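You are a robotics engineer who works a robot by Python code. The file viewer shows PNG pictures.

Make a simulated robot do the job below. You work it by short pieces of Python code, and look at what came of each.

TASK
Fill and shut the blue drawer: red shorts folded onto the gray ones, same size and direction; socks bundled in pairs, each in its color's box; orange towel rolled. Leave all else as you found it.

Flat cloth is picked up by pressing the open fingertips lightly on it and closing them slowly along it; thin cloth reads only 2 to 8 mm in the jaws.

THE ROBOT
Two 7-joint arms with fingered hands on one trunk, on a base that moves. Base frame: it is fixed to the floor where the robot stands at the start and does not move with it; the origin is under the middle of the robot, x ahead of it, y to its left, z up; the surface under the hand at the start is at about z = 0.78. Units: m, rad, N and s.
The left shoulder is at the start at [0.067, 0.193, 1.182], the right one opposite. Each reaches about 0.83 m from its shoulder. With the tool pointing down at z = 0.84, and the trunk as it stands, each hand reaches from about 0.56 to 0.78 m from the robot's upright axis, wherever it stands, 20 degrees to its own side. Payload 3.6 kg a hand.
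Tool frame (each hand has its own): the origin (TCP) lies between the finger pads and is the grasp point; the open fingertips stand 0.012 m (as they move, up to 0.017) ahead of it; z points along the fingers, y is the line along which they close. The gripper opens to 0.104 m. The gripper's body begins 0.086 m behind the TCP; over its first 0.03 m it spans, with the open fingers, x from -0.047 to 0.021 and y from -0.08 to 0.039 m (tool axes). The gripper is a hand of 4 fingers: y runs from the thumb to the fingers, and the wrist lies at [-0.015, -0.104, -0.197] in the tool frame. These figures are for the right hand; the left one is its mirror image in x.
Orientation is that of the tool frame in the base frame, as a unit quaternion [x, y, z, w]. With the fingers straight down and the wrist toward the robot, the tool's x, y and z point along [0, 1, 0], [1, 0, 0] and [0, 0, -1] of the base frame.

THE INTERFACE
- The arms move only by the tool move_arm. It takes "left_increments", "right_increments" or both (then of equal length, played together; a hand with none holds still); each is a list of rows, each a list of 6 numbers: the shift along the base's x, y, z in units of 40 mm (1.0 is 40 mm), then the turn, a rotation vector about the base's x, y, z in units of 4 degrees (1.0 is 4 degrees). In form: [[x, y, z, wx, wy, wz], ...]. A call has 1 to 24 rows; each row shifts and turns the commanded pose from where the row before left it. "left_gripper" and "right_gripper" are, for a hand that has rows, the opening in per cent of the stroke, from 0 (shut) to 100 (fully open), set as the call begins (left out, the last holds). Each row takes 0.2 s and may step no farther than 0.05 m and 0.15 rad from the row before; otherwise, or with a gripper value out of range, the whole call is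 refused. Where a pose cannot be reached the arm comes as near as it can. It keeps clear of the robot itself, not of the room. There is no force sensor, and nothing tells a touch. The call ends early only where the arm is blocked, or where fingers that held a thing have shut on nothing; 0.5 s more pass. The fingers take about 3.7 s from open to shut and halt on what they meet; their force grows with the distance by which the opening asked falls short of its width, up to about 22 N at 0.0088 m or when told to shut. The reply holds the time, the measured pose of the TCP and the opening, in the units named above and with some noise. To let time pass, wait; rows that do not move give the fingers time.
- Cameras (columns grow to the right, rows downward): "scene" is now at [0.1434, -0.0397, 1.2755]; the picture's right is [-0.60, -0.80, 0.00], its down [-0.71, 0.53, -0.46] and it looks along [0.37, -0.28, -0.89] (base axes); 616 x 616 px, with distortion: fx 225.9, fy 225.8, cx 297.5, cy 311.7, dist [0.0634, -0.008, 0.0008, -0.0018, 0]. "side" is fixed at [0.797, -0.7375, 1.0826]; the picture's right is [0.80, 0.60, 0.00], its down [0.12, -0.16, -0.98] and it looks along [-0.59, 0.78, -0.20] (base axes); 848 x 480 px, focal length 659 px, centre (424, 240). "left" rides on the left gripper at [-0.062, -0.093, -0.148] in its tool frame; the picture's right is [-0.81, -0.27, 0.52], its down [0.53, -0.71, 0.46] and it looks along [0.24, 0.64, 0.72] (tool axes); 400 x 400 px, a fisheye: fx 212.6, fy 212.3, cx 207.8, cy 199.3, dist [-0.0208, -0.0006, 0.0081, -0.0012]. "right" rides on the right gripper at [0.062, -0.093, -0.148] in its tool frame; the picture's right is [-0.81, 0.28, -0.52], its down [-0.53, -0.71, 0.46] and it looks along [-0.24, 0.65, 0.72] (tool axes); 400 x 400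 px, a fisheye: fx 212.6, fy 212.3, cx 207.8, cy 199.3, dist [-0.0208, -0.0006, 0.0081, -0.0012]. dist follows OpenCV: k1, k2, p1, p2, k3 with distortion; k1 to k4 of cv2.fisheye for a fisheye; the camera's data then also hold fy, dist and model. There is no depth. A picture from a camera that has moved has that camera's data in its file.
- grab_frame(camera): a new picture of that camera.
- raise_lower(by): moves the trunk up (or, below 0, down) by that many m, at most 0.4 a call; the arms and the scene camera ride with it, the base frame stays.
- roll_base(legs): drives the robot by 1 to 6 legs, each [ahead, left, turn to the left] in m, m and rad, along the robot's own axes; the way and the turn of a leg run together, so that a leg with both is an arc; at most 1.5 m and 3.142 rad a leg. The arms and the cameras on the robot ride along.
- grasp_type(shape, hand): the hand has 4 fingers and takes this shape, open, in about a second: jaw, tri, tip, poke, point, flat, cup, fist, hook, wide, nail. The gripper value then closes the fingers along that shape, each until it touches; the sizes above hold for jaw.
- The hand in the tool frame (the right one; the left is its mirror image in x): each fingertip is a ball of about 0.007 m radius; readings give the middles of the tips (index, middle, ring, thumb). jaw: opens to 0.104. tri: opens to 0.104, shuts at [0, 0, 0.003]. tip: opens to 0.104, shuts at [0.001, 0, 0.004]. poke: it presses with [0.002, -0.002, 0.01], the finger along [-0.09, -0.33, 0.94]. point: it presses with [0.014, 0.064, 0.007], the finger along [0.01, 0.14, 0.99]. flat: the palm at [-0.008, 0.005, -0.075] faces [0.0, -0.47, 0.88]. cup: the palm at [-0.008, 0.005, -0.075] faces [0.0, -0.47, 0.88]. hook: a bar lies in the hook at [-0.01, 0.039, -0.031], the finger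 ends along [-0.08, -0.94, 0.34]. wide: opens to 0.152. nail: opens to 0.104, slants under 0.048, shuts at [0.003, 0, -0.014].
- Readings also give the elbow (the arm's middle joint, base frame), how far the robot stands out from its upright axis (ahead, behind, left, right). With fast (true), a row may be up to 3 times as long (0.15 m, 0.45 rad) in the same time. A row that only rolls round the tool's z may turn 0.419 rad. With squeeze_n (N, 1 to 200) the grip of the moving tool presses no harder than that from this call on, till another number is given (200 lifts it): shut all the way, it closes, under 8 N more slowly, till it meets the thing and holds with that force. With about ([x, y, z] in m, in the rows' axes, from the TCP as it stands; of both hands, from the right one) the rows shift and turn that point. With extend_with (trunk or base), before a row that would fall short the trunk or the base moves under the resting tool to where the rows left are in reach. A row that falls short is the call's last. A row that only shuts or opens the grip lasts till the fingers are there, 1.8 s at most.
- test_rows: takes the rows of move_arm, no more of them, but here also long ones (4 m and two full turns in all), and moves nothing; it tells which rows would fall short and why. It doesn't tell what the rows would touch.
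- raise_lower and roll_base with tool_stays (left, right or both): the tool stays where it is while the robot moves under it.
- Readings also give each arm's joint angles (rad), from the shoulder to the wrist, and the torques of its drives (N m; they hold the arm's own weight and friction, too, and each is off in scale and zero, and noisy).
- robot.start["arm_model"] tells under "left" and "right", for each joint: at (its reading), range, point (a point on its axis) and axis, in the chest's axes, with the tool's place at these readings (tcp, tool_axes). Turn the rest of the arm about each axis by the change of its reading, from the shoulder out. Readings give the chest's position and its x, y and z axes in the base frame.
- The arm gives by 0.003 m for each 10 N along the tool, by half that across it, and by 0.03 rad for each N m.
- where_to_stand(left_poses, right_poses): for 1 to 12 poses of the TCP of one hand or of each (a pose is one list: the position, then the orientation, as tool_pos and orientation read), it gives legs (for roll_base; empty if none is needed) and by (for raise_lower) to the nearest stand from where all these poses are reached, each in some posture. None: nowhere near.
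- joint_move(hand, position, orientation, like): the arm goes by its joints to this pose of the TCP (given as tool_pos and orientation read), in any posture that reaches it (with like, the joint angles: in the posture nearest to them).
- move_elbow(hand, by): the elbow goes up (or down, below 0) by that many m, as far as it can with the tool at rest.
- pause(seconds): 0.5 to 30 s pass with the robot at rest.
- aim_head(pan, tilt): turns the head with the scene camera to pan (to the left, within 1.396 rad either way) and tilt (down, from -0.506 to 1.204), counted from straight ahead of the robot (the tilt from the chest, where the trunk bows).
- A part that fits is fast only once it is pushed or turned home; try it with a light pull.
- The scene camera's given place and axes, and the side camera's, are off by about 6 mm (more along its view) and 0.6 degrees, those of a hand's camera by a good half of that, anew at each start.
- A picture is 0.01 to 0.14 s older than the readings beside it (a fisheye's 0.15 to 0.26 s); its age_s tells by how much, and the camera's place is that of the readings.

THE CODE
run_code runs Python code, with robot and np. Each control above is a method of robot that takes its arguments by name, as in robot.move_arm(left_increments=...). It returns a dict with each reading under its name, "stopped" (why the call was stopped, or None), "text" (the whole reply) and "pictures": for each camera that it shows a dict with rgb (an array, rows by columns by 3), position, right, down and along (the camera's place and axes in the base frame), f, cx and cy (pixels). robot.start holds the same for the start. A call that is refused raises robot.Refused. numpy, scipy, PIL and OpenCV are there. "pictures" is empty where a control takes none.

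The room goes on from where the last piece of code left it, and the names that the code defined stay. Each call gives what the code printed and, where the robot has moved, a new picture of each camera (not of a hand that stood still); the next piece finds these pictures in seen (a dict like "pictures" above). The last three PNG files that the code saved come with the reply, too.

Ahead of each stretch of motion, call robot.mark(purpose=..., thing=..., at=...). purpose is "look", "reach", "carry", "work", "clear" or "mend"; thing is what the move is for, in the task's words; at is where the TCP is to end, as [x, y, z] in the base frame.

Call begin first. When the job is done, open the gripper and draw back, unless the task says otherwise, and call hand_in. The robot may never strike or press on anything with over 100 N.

Request:
begin()

```text
The code runs in /workdir/runs/start0.
clock: 0.0
left_tool_pos: [0.5284, 0.0097, 0.9466]
left_orientation: [0.707, 0.707, 0.001, 0.0]
left_width: 0.1037
left_shape: jaw
left_fingertips: [[-0.0059, 0.0582, 0.0026], [0.0105, 0.0597, 0.0039], [0.0281, 0.0603, 0.0002], [0.0001, -0.0592, 0.0024]]
left_joint angles: [1.234, 0.154, -0.733, 1.906, 0.199, -1.883, 0.787]
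left_joint torques: [13.62, -2.05, 4.12, 5.06, -0.51, 0.41, 0.21]
left_elbow: [0.298, 0.221, 0.972]
right_tool_pos: [0.3542, -0.4115, 1.0152]
right_orientation: [0.708, 0.706, 0.0, 0.0]
right_width: 0.1037
right_shape: jaw
right_fingertips: [[0.0064, 0.0578, 0.0032], [-0.0106, 0.0593, 0.0039], [-0.0274, 0.0588, -0.0004], [-0.0001, -0.0591, 0.0017]]
right_joint angles: [0.579, 2.541, -0.792, 2.304, 0.396, 0.058, 1.794]
right_joint torques: [4.68, 6.86, 3.35, -3.46, 0.02, -0.12, 0.04]
right_elbow: [0.061, -0.386, 1.428]
trunk travel left (down, up): [-0.415, 0.121]
robot x, y, heading: [-0.0037, -0.0016, -0.001]
stands out: [0.6, 0.26, 0.29, 0.49]
chest position: [0.0496, 0.0, 1.1911]
chest axes: [[0.891, 0.0, -0.4539], [0.0, 1.0, 0.0], [0.4539, 0.0, 0.891]]
head pan, tilt: [-0.644, 1.094]
at 0 s; pictures: scene, right, left, side
```

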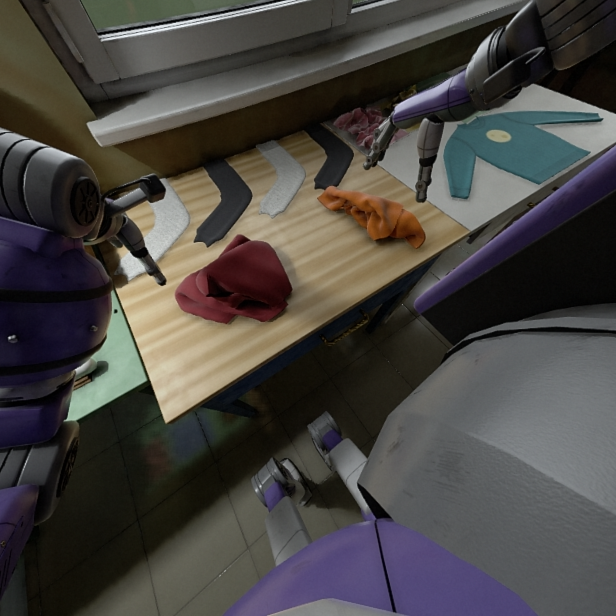

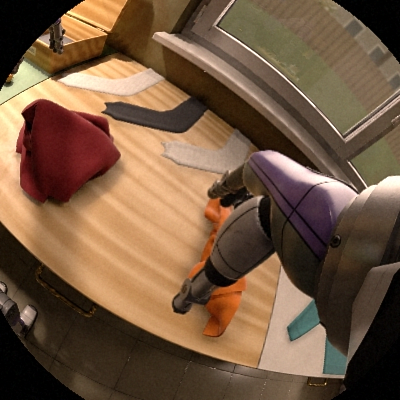

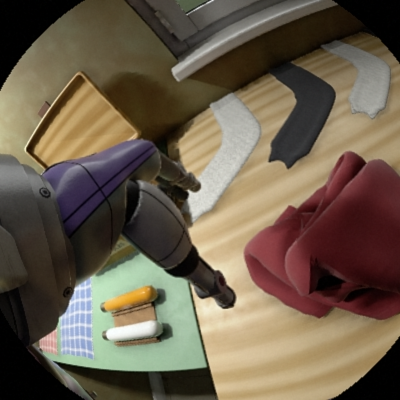

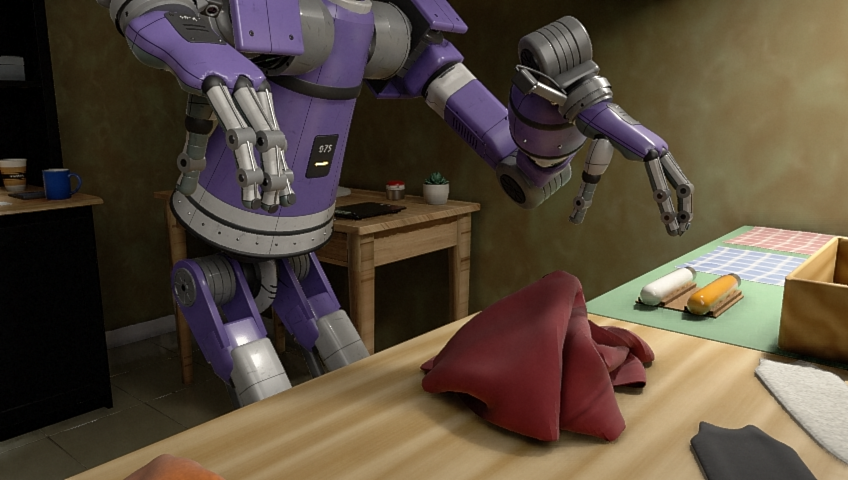

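```python
import numpy as np, cv2, json
from PIL import Image
from scipy.spatial.transform import Rotation as R
s=robot.start
print(s.keys())
for k,v in s['pictures'].items():
    print(k,{a:(b if a!='rgb' else b.shape) for a,b in v.items()})
print(s['arm_model'])
def save(img,name,scale=1,crop=None):
    im=img['rgb'] if isinstance(img,dict) else img
    if crop is not None:
        im=im[crop[1]:crop[3],crop[0]:crop[2]]
    if scale!=1:
        im=cv2.resize(im,None,fx=scale,fy=scale,interpolation=cv2.INTER_CUBIC)
    Image.fromarray(im).save(name)
save(s['pictures']['scene'],'a.png',2)
import os; print(os.getcwd(), os.listdir('.'))
```

```text
dict_keys(['stopped', 'text', 'clock', 'left_tool_pos', 'left_orientation', 'left_width', 'left_shape', 'left_fingertips', 'left_joint angles', 'left_joint torques', 'left_elbow', 'right_tool_pos', 'right_orientation', 'right_width', 'right_shape', 'right_fingertips', 'right_joint angles', 'right_joint torques', 'right_elbow', 'trunk travel left (down, up)', 'robot x, y, heading', 'stands out', 'chest position', 'chest axes', 'head pan, tilt', 'pictures', 'arm_model'])
scene {'position': array([ 0.1434, -0.0397,  1.2755]), 'right': array([-0.6004, -0.7997,  0.    ]), 'down': array([-0.7107,  0.5336, -0.4585]), 'along': array([ 0.3666, -0.2753, -0.8887]), 'f': 225.9, 'cx': 297.5, 'cy': 311.7, 'fy': 225.8, 'dist': array([ 0.0634, -0.008 ,  0.0008, -0.0018,  0.    ]), 'model': 'radial', 'age_s': 0.038, 'rgb': (616, 616, 3)}
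right {'position': array([ 0.2605, -0.3489,  1.1629]), 'right': array([ 0.2736, -0.8107,  0.5177]), 'down': array([-0.7138, -0.5318, -0.4557]), 'along': array([ 0.6447, -0.2448, -0.7241]), 'f': 212.6, 'cx': 207.8, 'cy': 199.3, 'fy': 212.3, 'dist': array([-0.0208, -0.0006,  0.0081, -0.0012]), 'model': 'fisheye', 'age_s': 0.243, 'rgb': (400, 400, 3)}
left {'position': array([ 0.436 , -0.053 ,  1.0936]), 'right': array([-0.2737, -0.8101, -0.5185]), 'down': array([-0.7123,  0.533 , -0.4568]), 'along': array([ 0.6464,  0.2443, -0.7228]), 'f': 212.6, 'cx': 207.8, 'cy': 199.3, 'fy': 212.3, 'dist': array([-0.0208, -0.0006,  0.0081, -0.0012]), 'model': 'fisheye', 'age_s': 0.181, 'rgb': (400, 400, 3)}
side {'position': array([ 0.797 , -0.7375,  1.0826]), 'right': array([0.8008, 0.5989, 0.    ]), 'down': array([ 0.1201, -0.1605, -0.9797]), 'along': array([-0.5868,  0.7845, -0.2005]), 'f': 659.4, 'cx': 424.0, 'cy': 240.0, 'age_s': 0.022, 'rgb': (480, 848, 3)}
{'left': {'at': [1.23412, 0.15289, -0.73304, 1.90538, 0.19949, -1.88391, 0.78767], 'range': [[-1.15192, 2.96706], [-0.40143, 2.56563], [-2.56563, 2.56563], [0.03491, 2.51327], [-2.86234, 2.86234], [-2.00713, 2.00713], [-3.00197, 3.00197]], 'point': [[0.02, 0.1246, 0.0], [0.02, 0.1926, 0.0], [0.1073, 0.2069, -0.0306], [0.321, 0.2209, -0.0824], [0.3515, 0.1566, -0.017], [0.3547, 0.0244, 0.1275], [0.4042, 0.0245, 0.1035]], 'axis': [[0.0, -1.0, 0.0], [0.3303, 0.0, 0.9439], [-0.9328, -0.1524, 0.3265], [-0.1141, -0.7345, -0.669], [-0.0165, 0.6747, -0.7379], [-0.3087, -0.7054, -0.638], [-0.8997, -0.0011, 0.4365]], 'slides': [False, False, False, False, False, False, False], 'tcp': [0.5376, 0.0097, -0.0004], 'tool_axes': [[-0.001, 1.0, 0.0005], [0.8901, 0.0006, 0.4558], [0.4558, 0.0009, -0.8901]]}, 'right': {'at': [0.58032, 2.54033, -0.79203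, 2.30418, 0.39567, 0.05847, 1.79455], 'range': [[-1.15192, 2.96706], [-0.40143, 2.56563], [-2.56563, 2.56563], [0.03491, 2.51327], [-2.86234, 2.86234], [-2.00713, 2.00713], [-3.00197, 3.00197]], 'point': [[0.02, -0.1246, 0.0], [0.02, -0.1926, 0.0], [-0.0223, -0.2456, 0.0645], [-0.0975, -0.3862, 0.2166], [-0.0083, -0.4152, 0.1932], [0.1686, -0.4265, 0.1098], [0.218, -0.4265, 0.0857]], 'axis': [[0.0, -1.0, 0.0], [-0.8363, 0.0, -0.5483], [-0.4521, -0.5657, 0.6896], [0.3775, 0.5792, 0.7225], [0.903, -0.0574, -0.4258], [0.4274, 0.221, 0.8766], [0.8989, -0.0005, -0.4381]], 'slides': [False, False, False, False, False, False, False], 'tcp': [0.3512, -0.4115, -0.0184], 'tool_axes': [[0.0009, 1.0, 0.0007], [0.8909, -0.0011, 0.4542], [0.4542, 0.0002, -0.8909]]}}
/workdir/runs/start0 ['now.json', '.link', '.new', 'a.png', '.mark', '.shown', 'printed.txt', 'pics']
at 0 s; pictures: a.png
```

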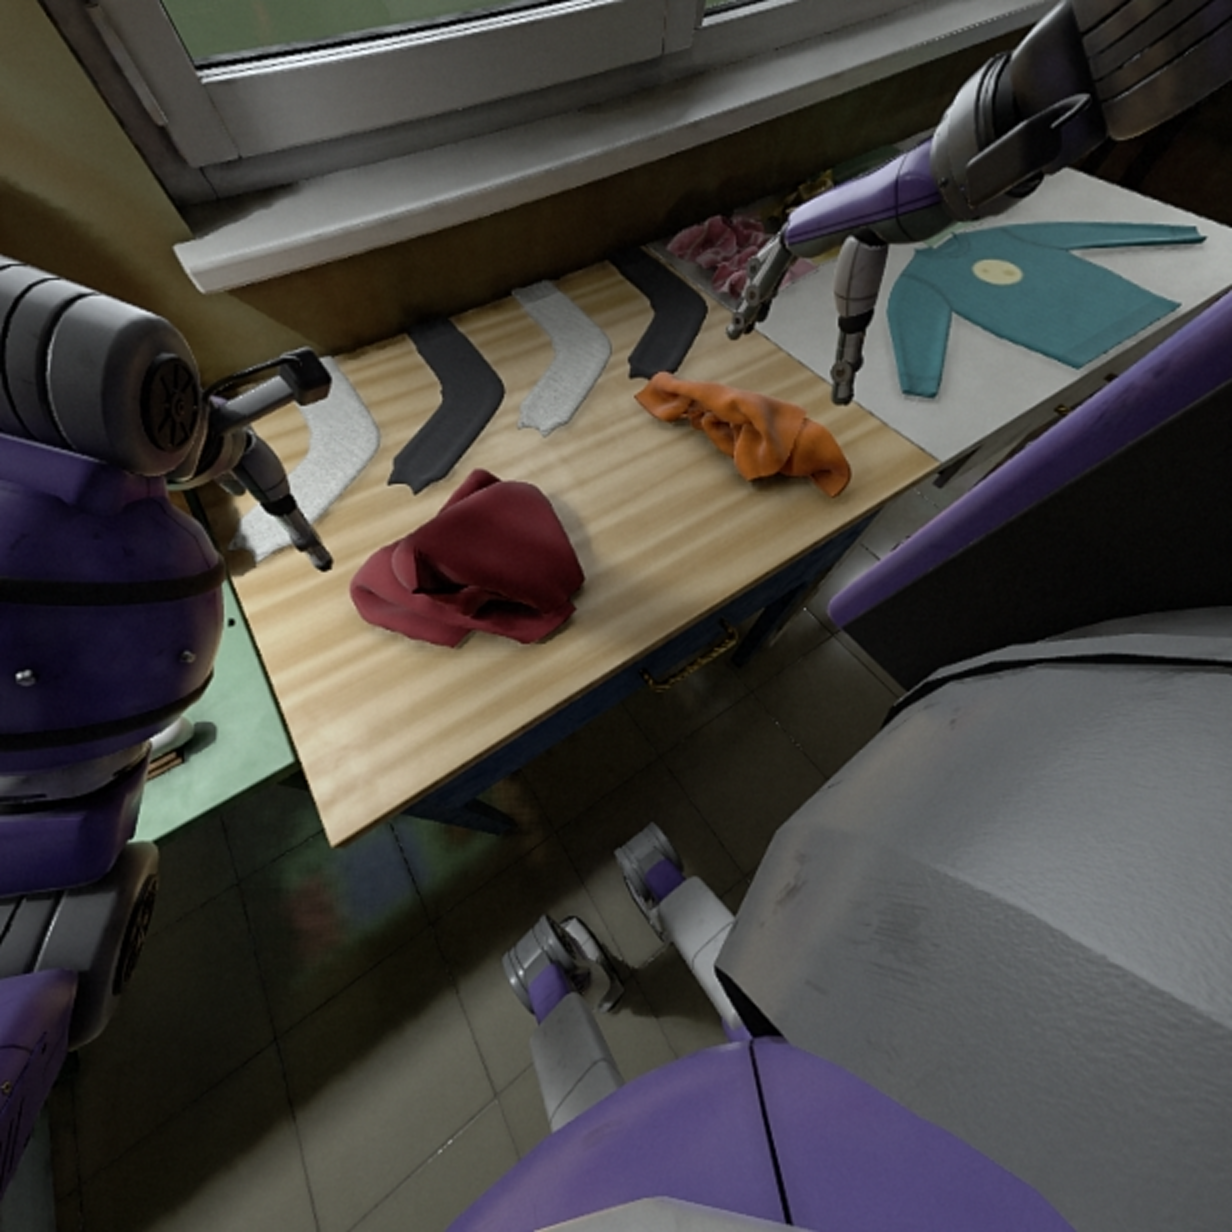

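```python
lib = r'''
import numpy as np, cv2
from PIL import Image
from scipy.spatial.transform import Rotation as R
def camR(c): return np.array([c['right'],c['down'],c['along']],float)
def proj(c,P):
    P=np.asarray(P,float); sh=P.shape[:-1]; P=P.reshape(-1,3)
    Q=(P-np.array(c['position']))@camR(c).T
    m=c.get('model'); fx=c['f']; fy=c.get('fy',fx)
    z=Q[:,2]
    if m=='fisheye':
        r=np.hypot(Q[:,0],Q[:,1]); th=np.arctan2(r,z); k=c['dist']
        td=th*(1+k[0]*th**2+k[1]*th**4+k[2]*th**6+k[3]*th**8)
        s=td/np.maximum(r,1e-9); x=Q[:,0]*s; y=Q[:,1]*s
        bad=th>1.45
    else:
        zz=np.maximum(z,1e-6); x=Q[:,0]/zz; y=Q[:,1]/zz; bad=z<=0.01
        if m=='radial':
            k1,k2,p1,p2,k3=c['dist']; r2=x*x+y*y; bad=bad|(r2>4.5)
            g=1+k1*r2+k2*r2**2+k3*r2**3
            x,y=x*g+2*p1*x*y+p2*(r2+2*x*x), y*g+p1*(r2+2*y*y)+2*p2*x*y
    uv=np.stack([fx*x+c['cx'],fy*y+c['cy']],-1); uv[bad]=-1e4
    return uv.reshape(sh+(2,))
def ray(c,uv):
    uv=np.asarray(uv,float); m=c.get('model'); fx=c['f']; fy=c.get('fy',fx)
    x=(uv[0]-c['cx'])/fx; y=(uv[1]-c['cy'])/fy
    if m=='fisheye':
        td=np.hypot(x,y); th=td; k=c['dist']
        for i in range(30): th=td/(1+k[0]*th**2+k[1]*th**4+k[2]*th**6+k[3]*th**8)
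        d=np.array([x/max(td,1e-9)*np.sin(th),y/max(td,1e-9)*np.sin(th),np.cos(th)])
    else:
        if m=='radial':
            k1,k2,p1,p2,k3=c['dist']; x0,y0=x,y
            for i in range(50):
                r2=x*x+y*y; g=1+k1*r2+k2*r2**2+k3*r2**3
                x,y=(x0-2*p1*x*y-p2*(r2+2*x*x))/g,(y0-p1*(r2+2*y*y)-2*p2*x*y)/g
        d=np.array([x,y,1.]); d/=np.linalg.norm(d)
    return camR(c).T@d
def onz(c,uv,z):
    d=ray(c,uv); p=np.array(c['position']); return p+d*(z-p[2])/d[2]
def onx(c,uv,x):
    d=ray(c,uv); p=np.array(c['position']); return p+d*(x-p[0])/d[0]
def tri(*obs):
    A=np.zeros((3,3)); b=np.zeros(3); L=[]
    for c,uv in obs:
        d=ray(c,uv); p=np.array(c['position']); M=np.eye(3)-np.outer(d,d); A+=M; b+=M@p; L.append((M,p))
    X=np.linalg.solve(A,b)
    return X.round(4),[round(float(np.linalg.norm(M@(X-p))),4) for M,p in L]
def ortho(c,z,xr,yr,res=0.001,grid=0.05,gain=1.0):
    # up = +x, left = +y
    xs=np.arange(xr[1],xr[0],-res); ys=np.arange(yr[1],yr[0],-res)
    X,Y=np.meshgrid(xs,ys,indexing='ij'); uv=proj(c,np.stack([X,Y,np.full_like(X,z)],-1)).astype(np.float32)
    im=cv2.remap(c['rgb'],uv[...,0],uv[...,1],cv2.INTER_CUBIC)
    if gain!=1: im=(255*(im/255.)**(1/gain)).astype(np.uint8)
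    im=np.ascontiguousarray(im)
    if grid:
        ov=im.copy()
        for x in np.arange(np.ceil(xr[0]/grid-1e-6)*grid,xr[1]+1e-6,grid):
            r=int(round((xr[1]-x)/res)); cv2.line(ov,(0,r),(im.shape[1],r),(0,255,255),1)
        for y in np.arange(np.ceil(yr[0]/grid-1e-6)*grid,yr[1]+1e-6,grid):
            q=int(round((yr[1]-y)/res)); cv2.line(ov,(q,0),(q,im.shape[0]),(0,255,255),1)
        im=cv2.addWeighted(ov,0.3,im,0.7,0)
        for x in np.arange(np.ceil(xr[0]/grid-1e-6)*grid,xr[1]+1e-6,grid):
            r=int(round((xr[1]-x)/res)); cv2.putText(im,'%.2f'%x,(2,r-2),0,0.42,(0,255,0),1,cv2.LINE_AA)
        for y in np.arange(np.ceil(yr[0]/grid-1e-6)*grid,yr[1]+1e-6,grid):
            q=int(round((yr[1]-y)/res)); cv2.putText(im,'%.2f'%y,(q-16,12),0,0.4,(0,255,0),1,cv2.LINE_AA)
    return im
def save(img,name,scale=1,crop=None,gain=1.0):
    im=img['rgb'] if isinstance(img,dict) else img
    if crop is not None: im=im[crop[1]:crop[3],crop[0]:crop[2]]
    if gain!=1: im=(255*(im/255.)**(1/gain)).astype(np.uint8)
    if scale!=1: im=cv2.resize(im,None,fx=scale,fy=scale,interpolation=cv2.INTER_CUBIC)
    Image.fromarray(np.ascontiguousarray(im)).save(name)
'''
open('lib.py','w').write(lib); exec(lib)
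P0=s['pictures']
save(ortho(P0['scene'],0.78,(0.2,0.9),(-0.8,0.3)),'a.png')
save(ortho(P0['right'],0.78,(0.2,0.9),(-0.8,0.3)),'b.png')
save(ortho(P0['left'],0.78,(0.2,0.9),(-0.6,0.5)),'c.png')
```

```text
at 0 s; pictures: a.png, b.png, c.png
```

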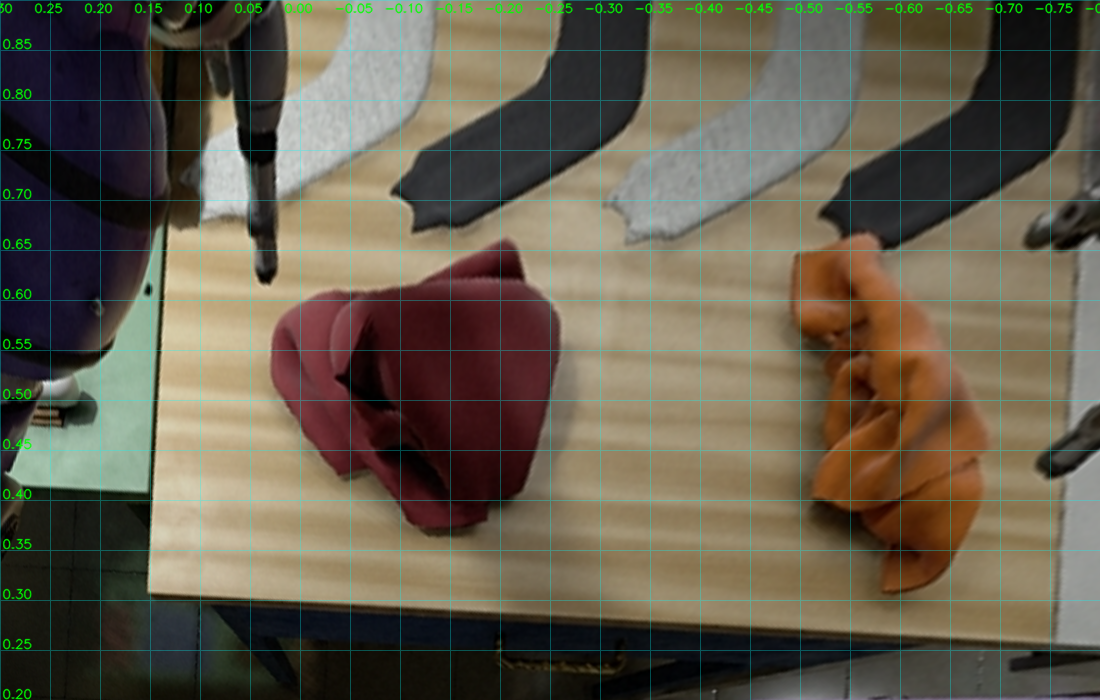

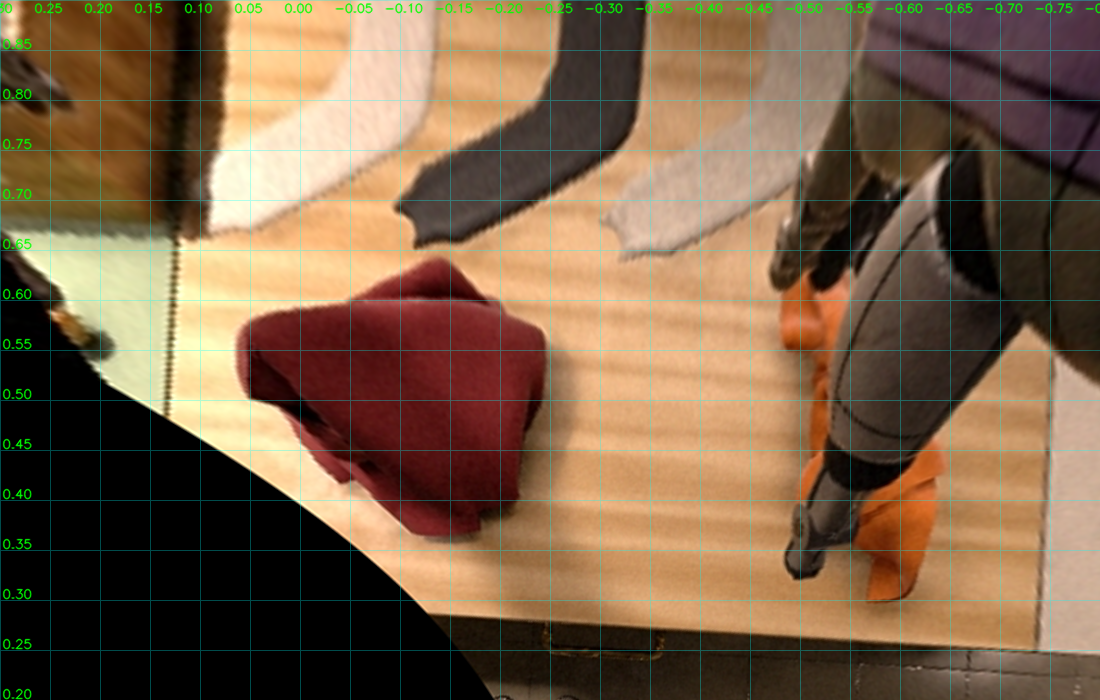

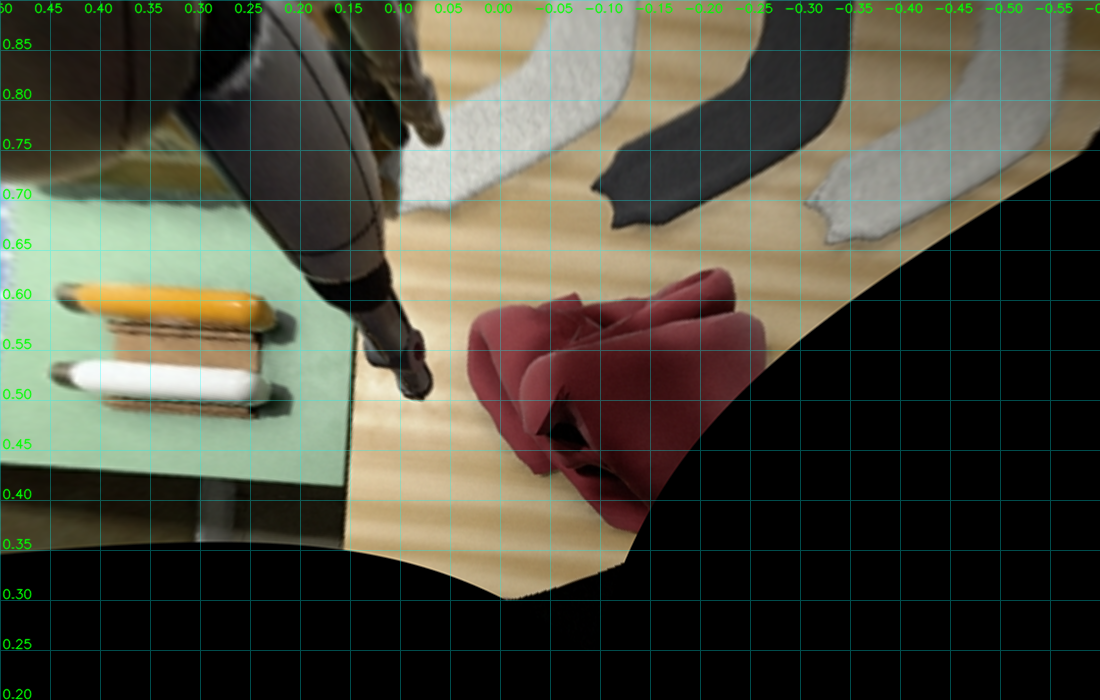

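```python
save(ortho(P0['scene'],0.78,(0.2,1.1),(-0.85,0.25)),'a.png')
save(P0['scene'],'b.png',6,(270,270,430,380),gain=2.2)
save(P0['right'],'c.png',6,(0,230,160,360),gain=2.2)
```

```text
at 0 s; pictures: a.png, b.png, c.png
```

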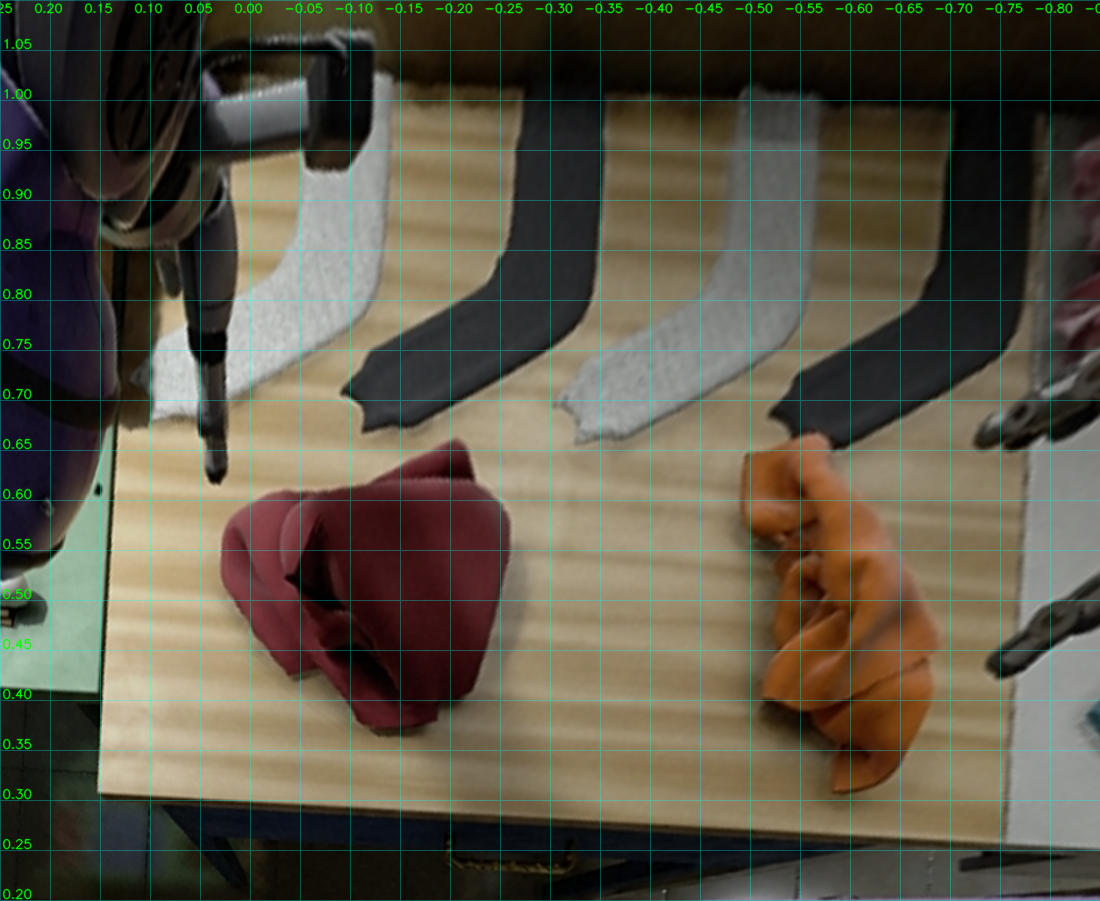

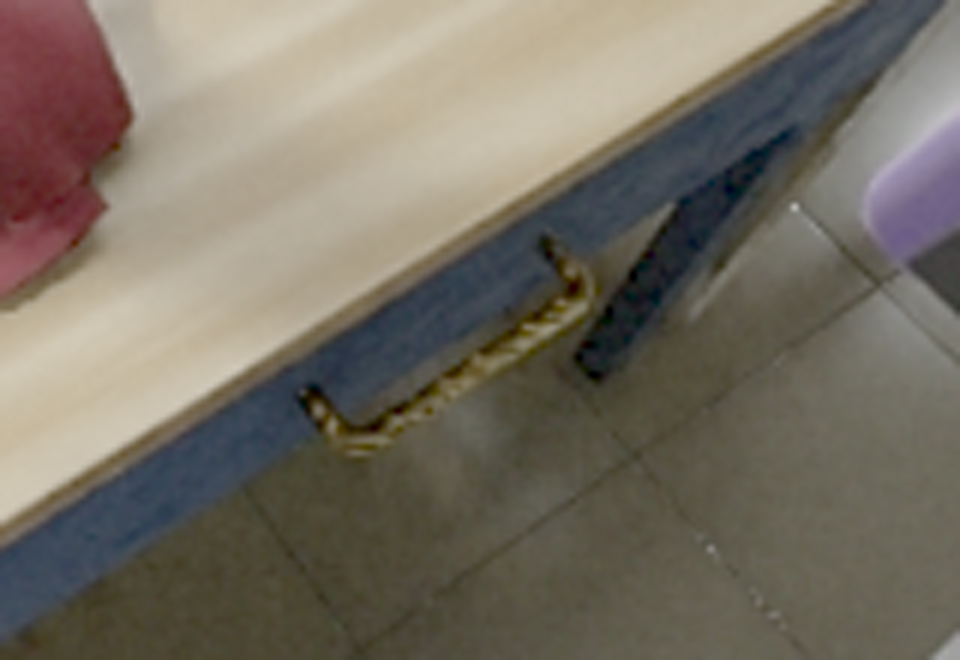

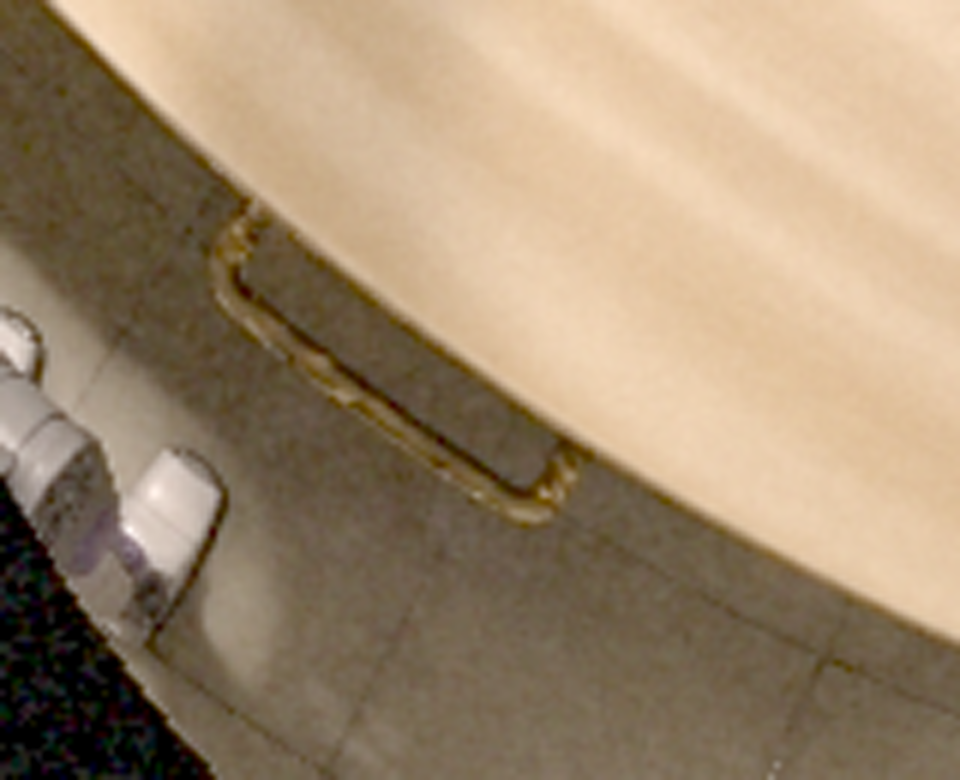

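```python
sc,rc,lc,sd=P0['scene'],P0['right'],P0['left'],P0['side']
def e(u,v,s,o=(0,0)): return ((u+.5)/s-.5+o[0],(v+.5)/s-.5+o[1])
print('handle L',tri((sc,e(350,445,6,(270,270))),(rc,e(228,285,6,(0,230)))))
print('handle R',tri((sc,e(588,295,6,(270,270))),(rc,e(535,512,6,(0,230)))))
# sock toe points
print('toe',tri((sc,e(389,484,2)),(rc,(103,111)),(lc,(268,160)),(sd,(691,439))))
print('toe2',tri((sc,e(416,494,2)),(lc,(289,168))))
print('peak',tri((lc,(310,233)),(sd,(563,271)),(rc,(40,99))))
print(onz(sc,e(333,847,2),0.78),onz(sc,e(938,461,2),0.78))
print([m for m in dir(robot) if not m.startswith('_')])
qd=[0.7071,0.7071,0,0]
for p in ([0.35,0.15,0.79],[0.45,0.15,0.79],[0.6,0.15,0.79],[0.75,0.15,0.79],[0.85,0.15,0.79],[0.95,0.15,0.79]):
    r=robot.where_to_stand(left_poses=[p+qd]); print(p,r['text'])
save(sd,'a.png',2,(400,230,848,480),gain=1.4)
save(lc,'b.png',5,(230,130,400,330),gain=1.5)
save(sc,'c.png',7,(165,225,305,335),gain=1.5)
```

```text
handle L (array([ 0.2534, -0.2279,  0.6944]), [0.003, 0.003])
handle R (array([ 0.2432, -0.3591,  0.7058]), [0.0007, 0.0007])
toe (array([ 0.6777, -0.1013,  0.783 ]), [0.02, 0.0174, 0.029, 0.0325])
toe2 (array([ 0.6765, -0.1155,  0.7723]), [0.0005, 0.0005])
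peak (array([ 0.4916, -0.0666,  0.8981]), [0.0123, 0.0017, 0.0121])
[0.30633412 0.15157713 0.78      ] [ 0.26187703 -0.75238033  0.78      ]
['Refused', 'start']
[0.35, 0.15, 0.79] legs: []
by: 0.0
[0.45, 0.15, 0.79] legs: []
by: 0.0
[0.6, 0.15, 0.79] legs: []
by: 0.0
[0.75, 0.15, 0.79] legs: [[0.075, -0.075, 0.0]]
by: -0.2
[0.85, 0.15, 0.79] legs: [[0.15, -0.15, 0.0], [0.0, 0.0, -0.262]]
by: -0.2
[0.95, 0.15, 0.79] legs: [[0.225, 0.45, 0.0], [0.0, 0.0, -1.047]]
by: -0.3
at 0 s; pictures: scene, side, a.png, b.png, c.png
```

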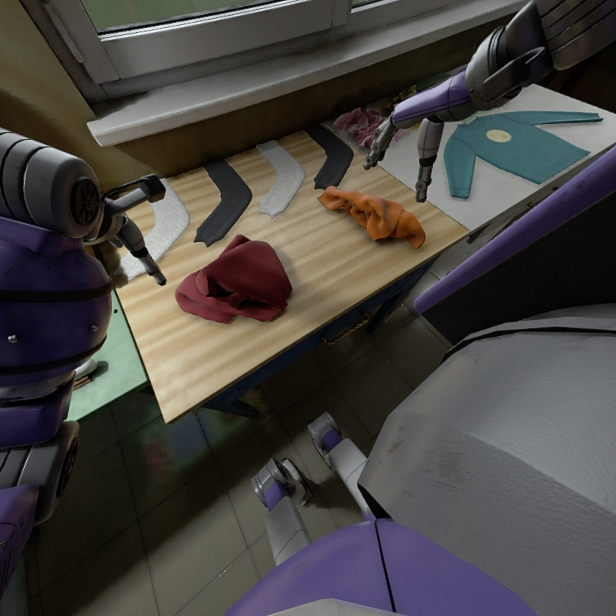

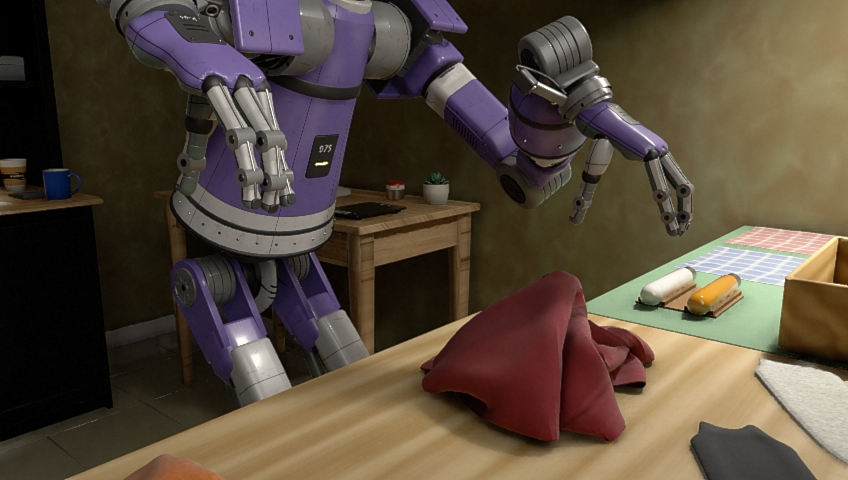

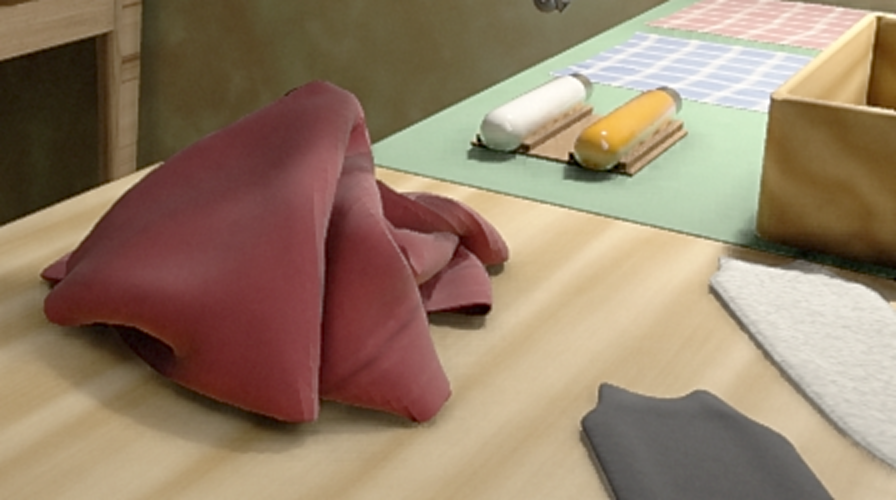

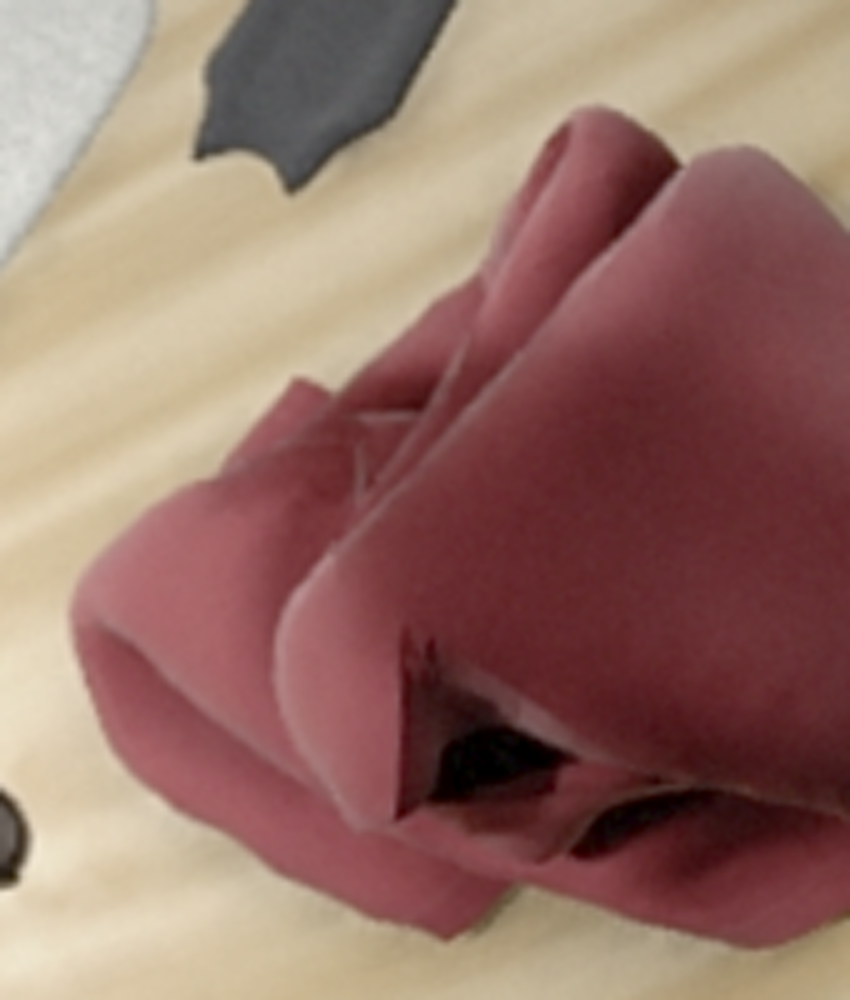

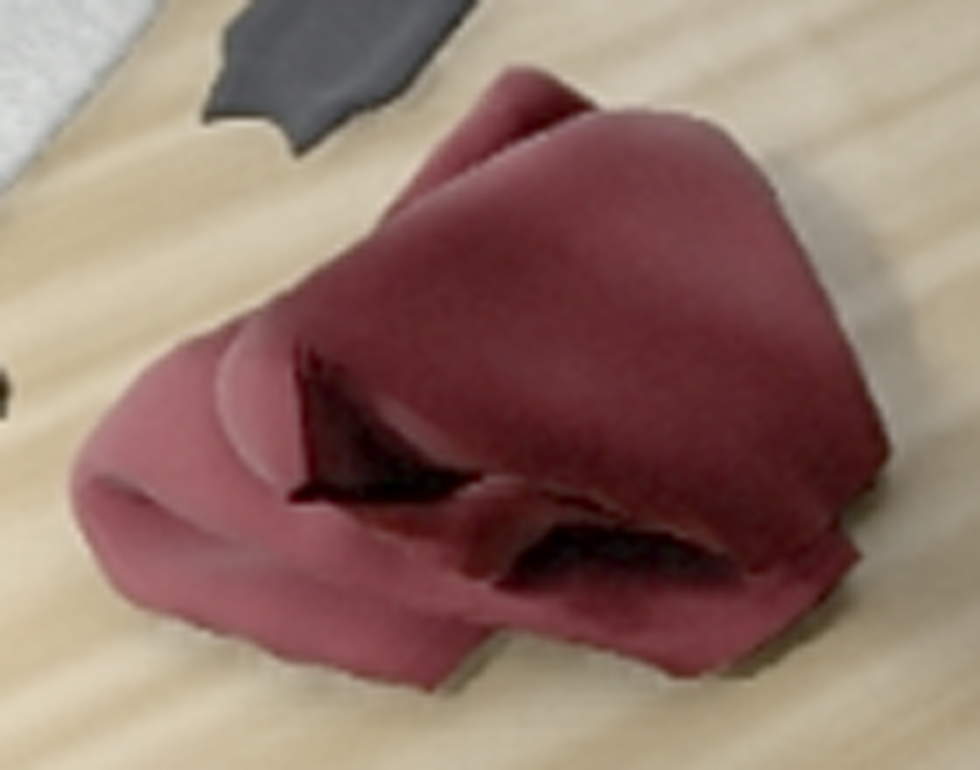

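```python
lib2=r'''
from scipy.optimize import least_squares
AM=robot.start['arm_model']
def rotv(a,t):
    x,y,z=a; K=np.array([[0,-z,y],[z,0,-x],[-y,x,0]]); return np.eye(3)+np.sin(t)*K+(1-np.cos(t))*K@K
_M={}
for h in ('left','right'):
    m=AM[h]; ax=np.array(m['axis'],float); ax/=np.linalg.norm(ax,axis=1)[:,None]
    _M[h]=dict(at=np.array(m['at']),rng=np.array(m['range']),pt=np.array(m['point']),ax=ax,tcp=np.array(m['tcp']),Rt=R.from_matrix(np.array(m['tool_axes']).T).as_matrix())
def fk(h,q,chest=None,full=False):
    m=_M[h]; Rm=np.eye(3); t=np.zeros(3); pts=[]; axs=[]
    for i in range(7):
        pts.append(Rm@m['pt'][i]+t); axs.append(Rm@m['ax'][i])
        Ri=rotv(m['ax'][i],q[i]-m['at'][i]); ti=m['pt'][i]-Ri@m['pt'][i]
        t=Rm@ti+t; Rm=Rm@Ri
    p=Rm@m['tcp']+t; Ro=Rm@m['Rt']; pts=np.array(pts); axs=np.array(axs)
    if chest is not None:
        cp,cR=chest; p=cp+cR@p; Ro=cR@Ro; pts=cp+pts@cR.T; axs=axs@cR.T
    return (p,Ro,pts,axs) if full else (p,Ro)
def chest_of(r): return np.array(r['chest position'],float),np.array(r['chest axes'],float).T
def ik(h,p,Ro,chest,q0,it=60,margin=0.02):
    m=_M[h]; q=np.array(q0,float); lo=m['rng'][:,0]+margin; hi=m['rng'][:,1]-margin
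    for k in range(it):
        pc,Rc,pts,axs=fk(h,q,chest,True)
        er=np.r_[p-pc,0.3*R.from_matrix(Ro@Rc.T).as_rotvec()]
        if np.linalg.norm(er)<2e-4: break
        J=np.vstack([np.cross(axs,pc-pts).T,0.3*axs.T]); free=np.ones(7,bool)
        for _ in range(3):
            Jf=J*free; dq=Jf.T@np.linalg.solve(Jf@Jf.T+2e-4*np.eye(6),er)
            bl=((q<=lo+1e-6)&(dq<0))|((q>=hi-1e-6)&(dq>0))
            if not bl.any(): break
            free&=~bl
        dq*=min(1,0.3/max(1e-9,np.abs(dq).max())); q=np.clip(q+dq,lo,hi)
    return q,float(np.linalg.norm(er))
def iks(h,p,Ro,chest,n=12,seed=0):
    rg=np.random.default_rng(seed); m=_M[h]; out=[]
    for k in range(n):
        q,e_=ik(h,np.array(p,float),Ro,chest,rg.uniform(m['rng'][:,0],m['rng'][:,1])*0.8)
        if e_<1e-3: out.append(q)
    return out
RD=np.array([[0,1,0],[1,0,0],[0,0,-1.]]).T
def ori(yaw=0,pitch=0,roll=0):
    # degrees. yaw: heading of tool y (thumb->fingers); pitch>0: fingers point ahead (along heading); roll>0: fingers point to the left of heading
    return R.from_euler('z',yaw,degrees=True).as_matrix()@R.from_euler('x',roll,degrees=True).as_matrix()@R.from_euler('y',-pitch,degrees=True).as_matrix()@RD
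def quat(Ro): return R.from_matrix(Ro).as_quat().round(5).tolist()
'''
open('lib2.py','w').write(lib2); exec(lib2)
ch=chest_of(s)
for h in ('left','right'):
    print(fk(h,s[h+'_joint angles'],ch)); print(fk(h,np.zeros(7),None,True)[2].round(3), fk(h,np.zeros(7)))
import time; t=time.time()
for x in (0.3,0.4,0.5,0.6,0.7,0.75):
    sol=iks('left',[x,0.19,0.785],ori(),ch,12)
    print(x,len(sol))
    for q in sol[:4]: print('   ',q.round(2),fk('left',q,ch,True)[2][3].round(2))
print(time.time()-t)
```

```text
(array([0.52866128, 0.01011383, 0.94679191]), array([[-4.86837426e-04,  9.99947156e-01,  3.41446162e-03],
       [ 9.99998779e-01,  4.81786932e-04,  1.48643035e-03],
       [ 1.48470676e-03,  3.41518111e-03, -9.99946170e-01]]))
[[ 0.02   0.125  0.   ]
 [ 0.02   0.193  0.   ]
 [ 0.02   0.193 -0.094]
 [ 0.049  0.193 -0.312]
 [ 0.02   0.193 -0.404]
 [ 0.02   0.193 -0.6  ]
 [ 0.02   0.193 -0.655]] (array([-0.01528931,  0.17777742, -0.82039088]), array([[-1.15765435e-04,  7.98606048e-01, -6.01854107e-01],
       [ 9.99999968e-01,  2.27383156e-04,  1.09368918e-04],
       [ 2.24194165e-04, -6.01854075e-01, -7.98606049e-01]]))
(array([ 0.35400605, -0.41180745,  1.01510787]), array([[ 1.33911985e-03,  9.99951916e-01, -7.63650494e-04],
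       [ 9.99998523e-01, -1.34000433e-03, -1.07644369e-03],
       [-1.07741523e-03, -7.62207879e-04, -9.99952233e-01]]))
[[ 0.02  -0.125  0.   ]
 [ 0.02  -0.193  0.   ]
 [ 0.02  -0.193 -0.094]
 [ 0.049 -0.193 -0.312]
 [ 0.02  -0.193 -0.404]
 [ 0.02  -0.193 -0.6  ]
 [ 0.02  -0.193 -0.655]] (array([-0.01529356, -0.17754918, -0.82039276]), array([[ 4.82989799e-05,  7.98574688e-01, -6.01895726e-01],
       [ 9.99999995e-01, -9.30681844e-05, -4.32349252e-05],
       [-9.05436593e-05, -6.01895721e-01, -7.98574688e-01]]))
0.3 0
0.4 2
    [ 0.28 -0.22  0.17  2.28 -0.02 -1.42 -0.28] [0.04 0.13 0.88]
    [ 0.58  0.91 -0.69  2.28  0.21 -1.28  1.01] [0.11 0.43 0.98]
0.5 6
    [ 0.73  0.63 -0.52  1.95 -2.84  1.29 -2.48] [0.16 0.36 0.94]
    [-0.86  2.55  0.48  1.95  0.34 -0.75  2.17] [0.33 0.36 1.22]
    [ 0.58 -0.15  0.16  1.95 -0.05 -1.41 -0.2 ] [0.13 0.15 0.88]
    [ 1.02  0.86 -0.96  1.95 -2.75  1.18 -2.14] [0.2  0.41 1.  ]
0.6 6
    [ 0.96  0.4  -0.45  1.53 -2.84  1.22 -2.72] [0.23 0.3  0.94]
    [ 0.88 -0.1   0.15  1.53 -0.06 -1.29 -0.15] [0.22 0.17 0.91]
    [ 1.26  0.69 -1.03  1.53 -2.61  1.05 -2.31] [0.26 0.37 1.01]
    [ 1.47  0.75 -1.36  1.54 -2.53  0.95 -2.13] [0.28 0.38 1.05]
0.7 7
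    [ 1.28  0.21 -0.41  0.91 -2.84  1.   -2.92] [0.31 0.25 0.99]
    [ 1.92 -0.34  2.18  0.91 -1.27 -0.5  -0.99] [0.37 0.11 1.13]
    [ 1.24 -0.    0.06  0.91 -0.01 -1.04 -0.05] [0.31 0.19 0.98]
    [ 1.49  0.42 -1.1   0.91 -2.43  0.85 -2.59] [0.33 0.29 1.04]
0.75 0
0.6688637733459473
at 0 s; pictures: none, as the robot has not moved
```

```python
def ony(c,uv,y):
    d=ray(c,uv); p=np.array(c['position']); return p+d*(y-p[1])/d[1]
print('hipR',ony(sd,(185,283),-0.14),'thigh front',ony(sd,(272,345),-0.09),ony(sd,(290,390),-0.09),'belly low front',ony(sd,(333,235),0.0),'chest',ony(sd,(360,90),0))
for z in (0.35,0.45): print('knee',onz(sc,(320,412),z),onz(sc,(268,458),z))
print('foot',onz(rc,(32,305),0.03),onz(sc,(290,458),0.03))
print('cab',onz(sd,(112,406),0),onz(sd,(0,440),0),'tableleg',onz(sd,(186,383),0))
for z in (0.69,0.70,0.71):
    print(z,[onz(sc,e(u,v,6,(270,270)),z).round(3) for u,v in ((303,393),(350,445),(546,240),(588,295))])
print('front bottom', [onx(sc,e(u,v,6,(270,270)),0.29).round(3) for u,v in ((300,445),(600,250))])
print('edge',[onz(rc,e(u,v,6,(0,230)),0.78).round(3) for u,v in ((50,0),(250,205),(570,440),(950,635))],[onz(rc,e(u,v,6,(0,230)),0.70).round(3) for u,v in ((228,285),(535,512))])
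print('edge scene',[onz(sc,e(u,v,6,(270,270)),0.78).round(3) for u,v in ((0,520),(400,280),(830,0))])
print(tri((sc,e(389,484,2)),(lc,e(195,157,5,(230,130))),(sd,e(600,385,2,(400,230)))))
print(tri((sc,e(416,494,2)),(lc,e(290,193,5,(230,130))),(sd,e(582,418,2,(400,230)))))
print(tri((sc,e(389,484,2)),(lc,e(195,157,5,(230,130))),(sd,e(700,392,2,(400,230)))))
print(tri((sc,e(416,494,2)),(lc,e(290,193,5,(230,130))),(sd,e(600,385,2,(400,230)))))
```

```text
hipR [-0.13548416 -0.14        0.79896977] thigh front [ 0.01248739 -0.09        0.71081707] [ 0.05032    -0.09        0.64489654] belly low front [6.45789298e-02 1.11022302e-16 8.80072767e-01] chest [ 1.28174618e-01 -1.11022302e-16  1.10421768e+00]
knee [ 0.13979845 -0.14186453  0.35      ] [0.13878942 0.08800972 0.35      ]
knee [ 0.1401876  -0.13082568  0.45      ] [0.13928759 0.07421073 0.45      ]
foot [ 0.09564753 -0.10016835  0.03      ] [0.07647995 0.05236415 0.03      ]
cab [-1.46796021  0.37799807  0.        ] [-1.52047252  0.0254696   0.        ] tableleg [-1.43077065  0.66117632  0.        ]
0.69 [array([ 0.289, -0.227,  0.69 ]), array([ 0.257, -0.228,  0.69 ]), array([ 0.28 , -0.373,  0.69 ]), array([ 0.247, -0.368,  0.69 ])]
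0.7 [array([ 0.287, -0.224,  0.7  ]), array([ 0.255, -0.225,  0.7  ]), array([ 0.278, -0.367,  0.7  ]), array([ 0.245, -0.362,  0.7  ])]
0.71 [array([ 0.284, -0.221,  0.71 ]), array([ 0.253, -0.222,  0.71 ]), array([ 0.275, -0.361,  0.71 ]), array([ 0.243, -0.356,  0.71 ])]
front bottom [array([ 0.29 , -0.236,  0.601]), array([ 0.29 , -0.478,  0.542])]
edge [array([ 0.285, -0.154,  0.78 ]), array([ 0.276, -0.245,  0.78 ]), array([ 0.27 , -0.358,  0.78 ]), array([ 0.265, -0.482,  0.78 ])] [array([ 0.251, -0.23 ,  0.7  ]), array([ 0.242, -0.359,  0.7  ])]
edge scene [array([ 0.296, -0.076,  0.78 ]), array([ 0.281, -0.261,  0.78 ]), array([ 0.271, -0.507,  0.78 ])]
(array([ 0.6753, -0.0946,  0.7979]), [0.0088, 0.0176, 0.0263])
(array([ 0.6641, -0.1158,  0.7779]), [0.0044, 0.0092, 0.0136])
(array([ 0.701 , -0.0915,  0.7872]), [0.0016, 0.0043, 0.0027])
(array([ 0.6619, -0.1123,  0.7873]), [0.0016, 0.0048, 0.0033])
at 0 s; pictures: none, as the robot has not moved
```

```python
robot.mark(purpose="reach",thing="blue drawer",at=[0.248,-0.294,0.70])
r=robot.roll_base(legs=[[-0.33,0.0,-0.05]]); print(r['text'])
r=robot.aim_head(pan=-0.42,tilt=0.62); print(r['text'])
```

```text
clock: 2.5
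left_tool_pos: [0.2014, -0.0085, 0.9469]
left_orientation: [0.724, 0.69, 0.001, 0.0]
left_width: 0.1037
left_shape: jaw
left_fingertips: [[-0.0059, 0.0582, 0.0026], [0.0105, 0.0597, 0.0039], [0.0281, 0.0603, 0.0002], [0.0001, -0.0592, 0.0024]]
left_joint angles: [1.234, 0.154, -0.733, 1.906, 0.199, -1.883, 0.787]
left_joint torques: [14.07, -2.52, 3.95, 5.0, -0.57, 0.43, 0.2]
left_elbow: [-0.018, 0.214, 0.972]
right_tool_pos: [0.0068, -0.4208, 1.0154]
right_orientation: [0.725, 0.689, 0.001, 0.001]
right_width: 0.1037
right_shape: jaw
right_fingertips: [[0.0064, 0.0578, 0.0032], [-0.0106, 0.0593, 0.0039], [-0.0274, 0.0588, -0.0004], [-0.0001, -0.0591, 0.0017]]
right_joint angles: [0.579, 2.541, -0.792, 2.304, 0.396, 0.059, 1.794]
right_joint torques: [4.84, 6.68, 3.42, -3.51, 0.02, -0.16, -0.01]
right_elbow: [-0.284, -0.381, 1.428]
trunk travel left (down, up): [-0.415, 0.121]
robot x, y, heading: [-0.3301, 0.0094, -0.05]
stands out: [0.6, 0.26, 0.29, 0.49]
chest position: [-0.2775, 0.0051, 1.1911]
chest axes: [[0.8902, -0.0434, -0.4534], [0.0487, 0.9988, 0.0], [0.4529, -0.0221, 0.8913]]
head pan, tilt: [-0.644, 1.094]
clock: 3.8
left_tool_pos: [0.2015, -0.0086, 0.9466]
left_orientation: [0.724, 0.69, 0.001, 0.0]
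left_width: 0.1037
left_shape: jaw
left_fingertips: [[-0.0059, 0.0582, 0.0026], [0.0105, 0.0597, 0.0039], [0.0281, 0.0603, 0.0002], [0.0001, -0.0592, 0.0024]]
left_joint angles: [1.234, 0.154, -0.733, 1.906, 0.199, -1.883, 0.787]
left_joint torques: [13.6, -1.8, 4.18, 4.92, -0.48, 0.42, 0.17]
left_elbow: [-0.018, 0.214, 0.972]
right_tool_pos: [0.007, -0.4208, 1.0152]
right_orientation: [0.725, 0.689, 0.0, 0.0]
right_width: 0.1037
right_shape: jaw
right_fingertips: [[0.0064, 0.0578, 0.0032], [-0.0106, 0.0593, 0.0039], [-0.0274, 0.0588, -0.0004], [-0.0001, -0.0591, 0.0017]]
right_joint angles: [0.579, 2.541, -0.792, 2.304, 0.396, 0.058, 1.794]
right_joint torques: [4.61, 6.43, 3.28, -3.5, 0.04, -0.14, 0.02]
right_elbow: [-0.285, -0.381, 1.428]
trunk travel left (down, up): [-0.415, 0.121]
robot x, y, heading: [-0.3305, 0.0095, -0.05]
stands out: [0.6, 0.26, 0.29, 0.49]
chest position: [-0.2772, 0.005, 1.1911]
chest axes: [[0.89, -0.0433, -0.4539], [0.0486, 0.9988, 0.0], [0.4534, -0.0221, 0.891]]
head pan, tilt: [-0.422, 0.62]
at 4 s; pictures: scene, right, left, side
```

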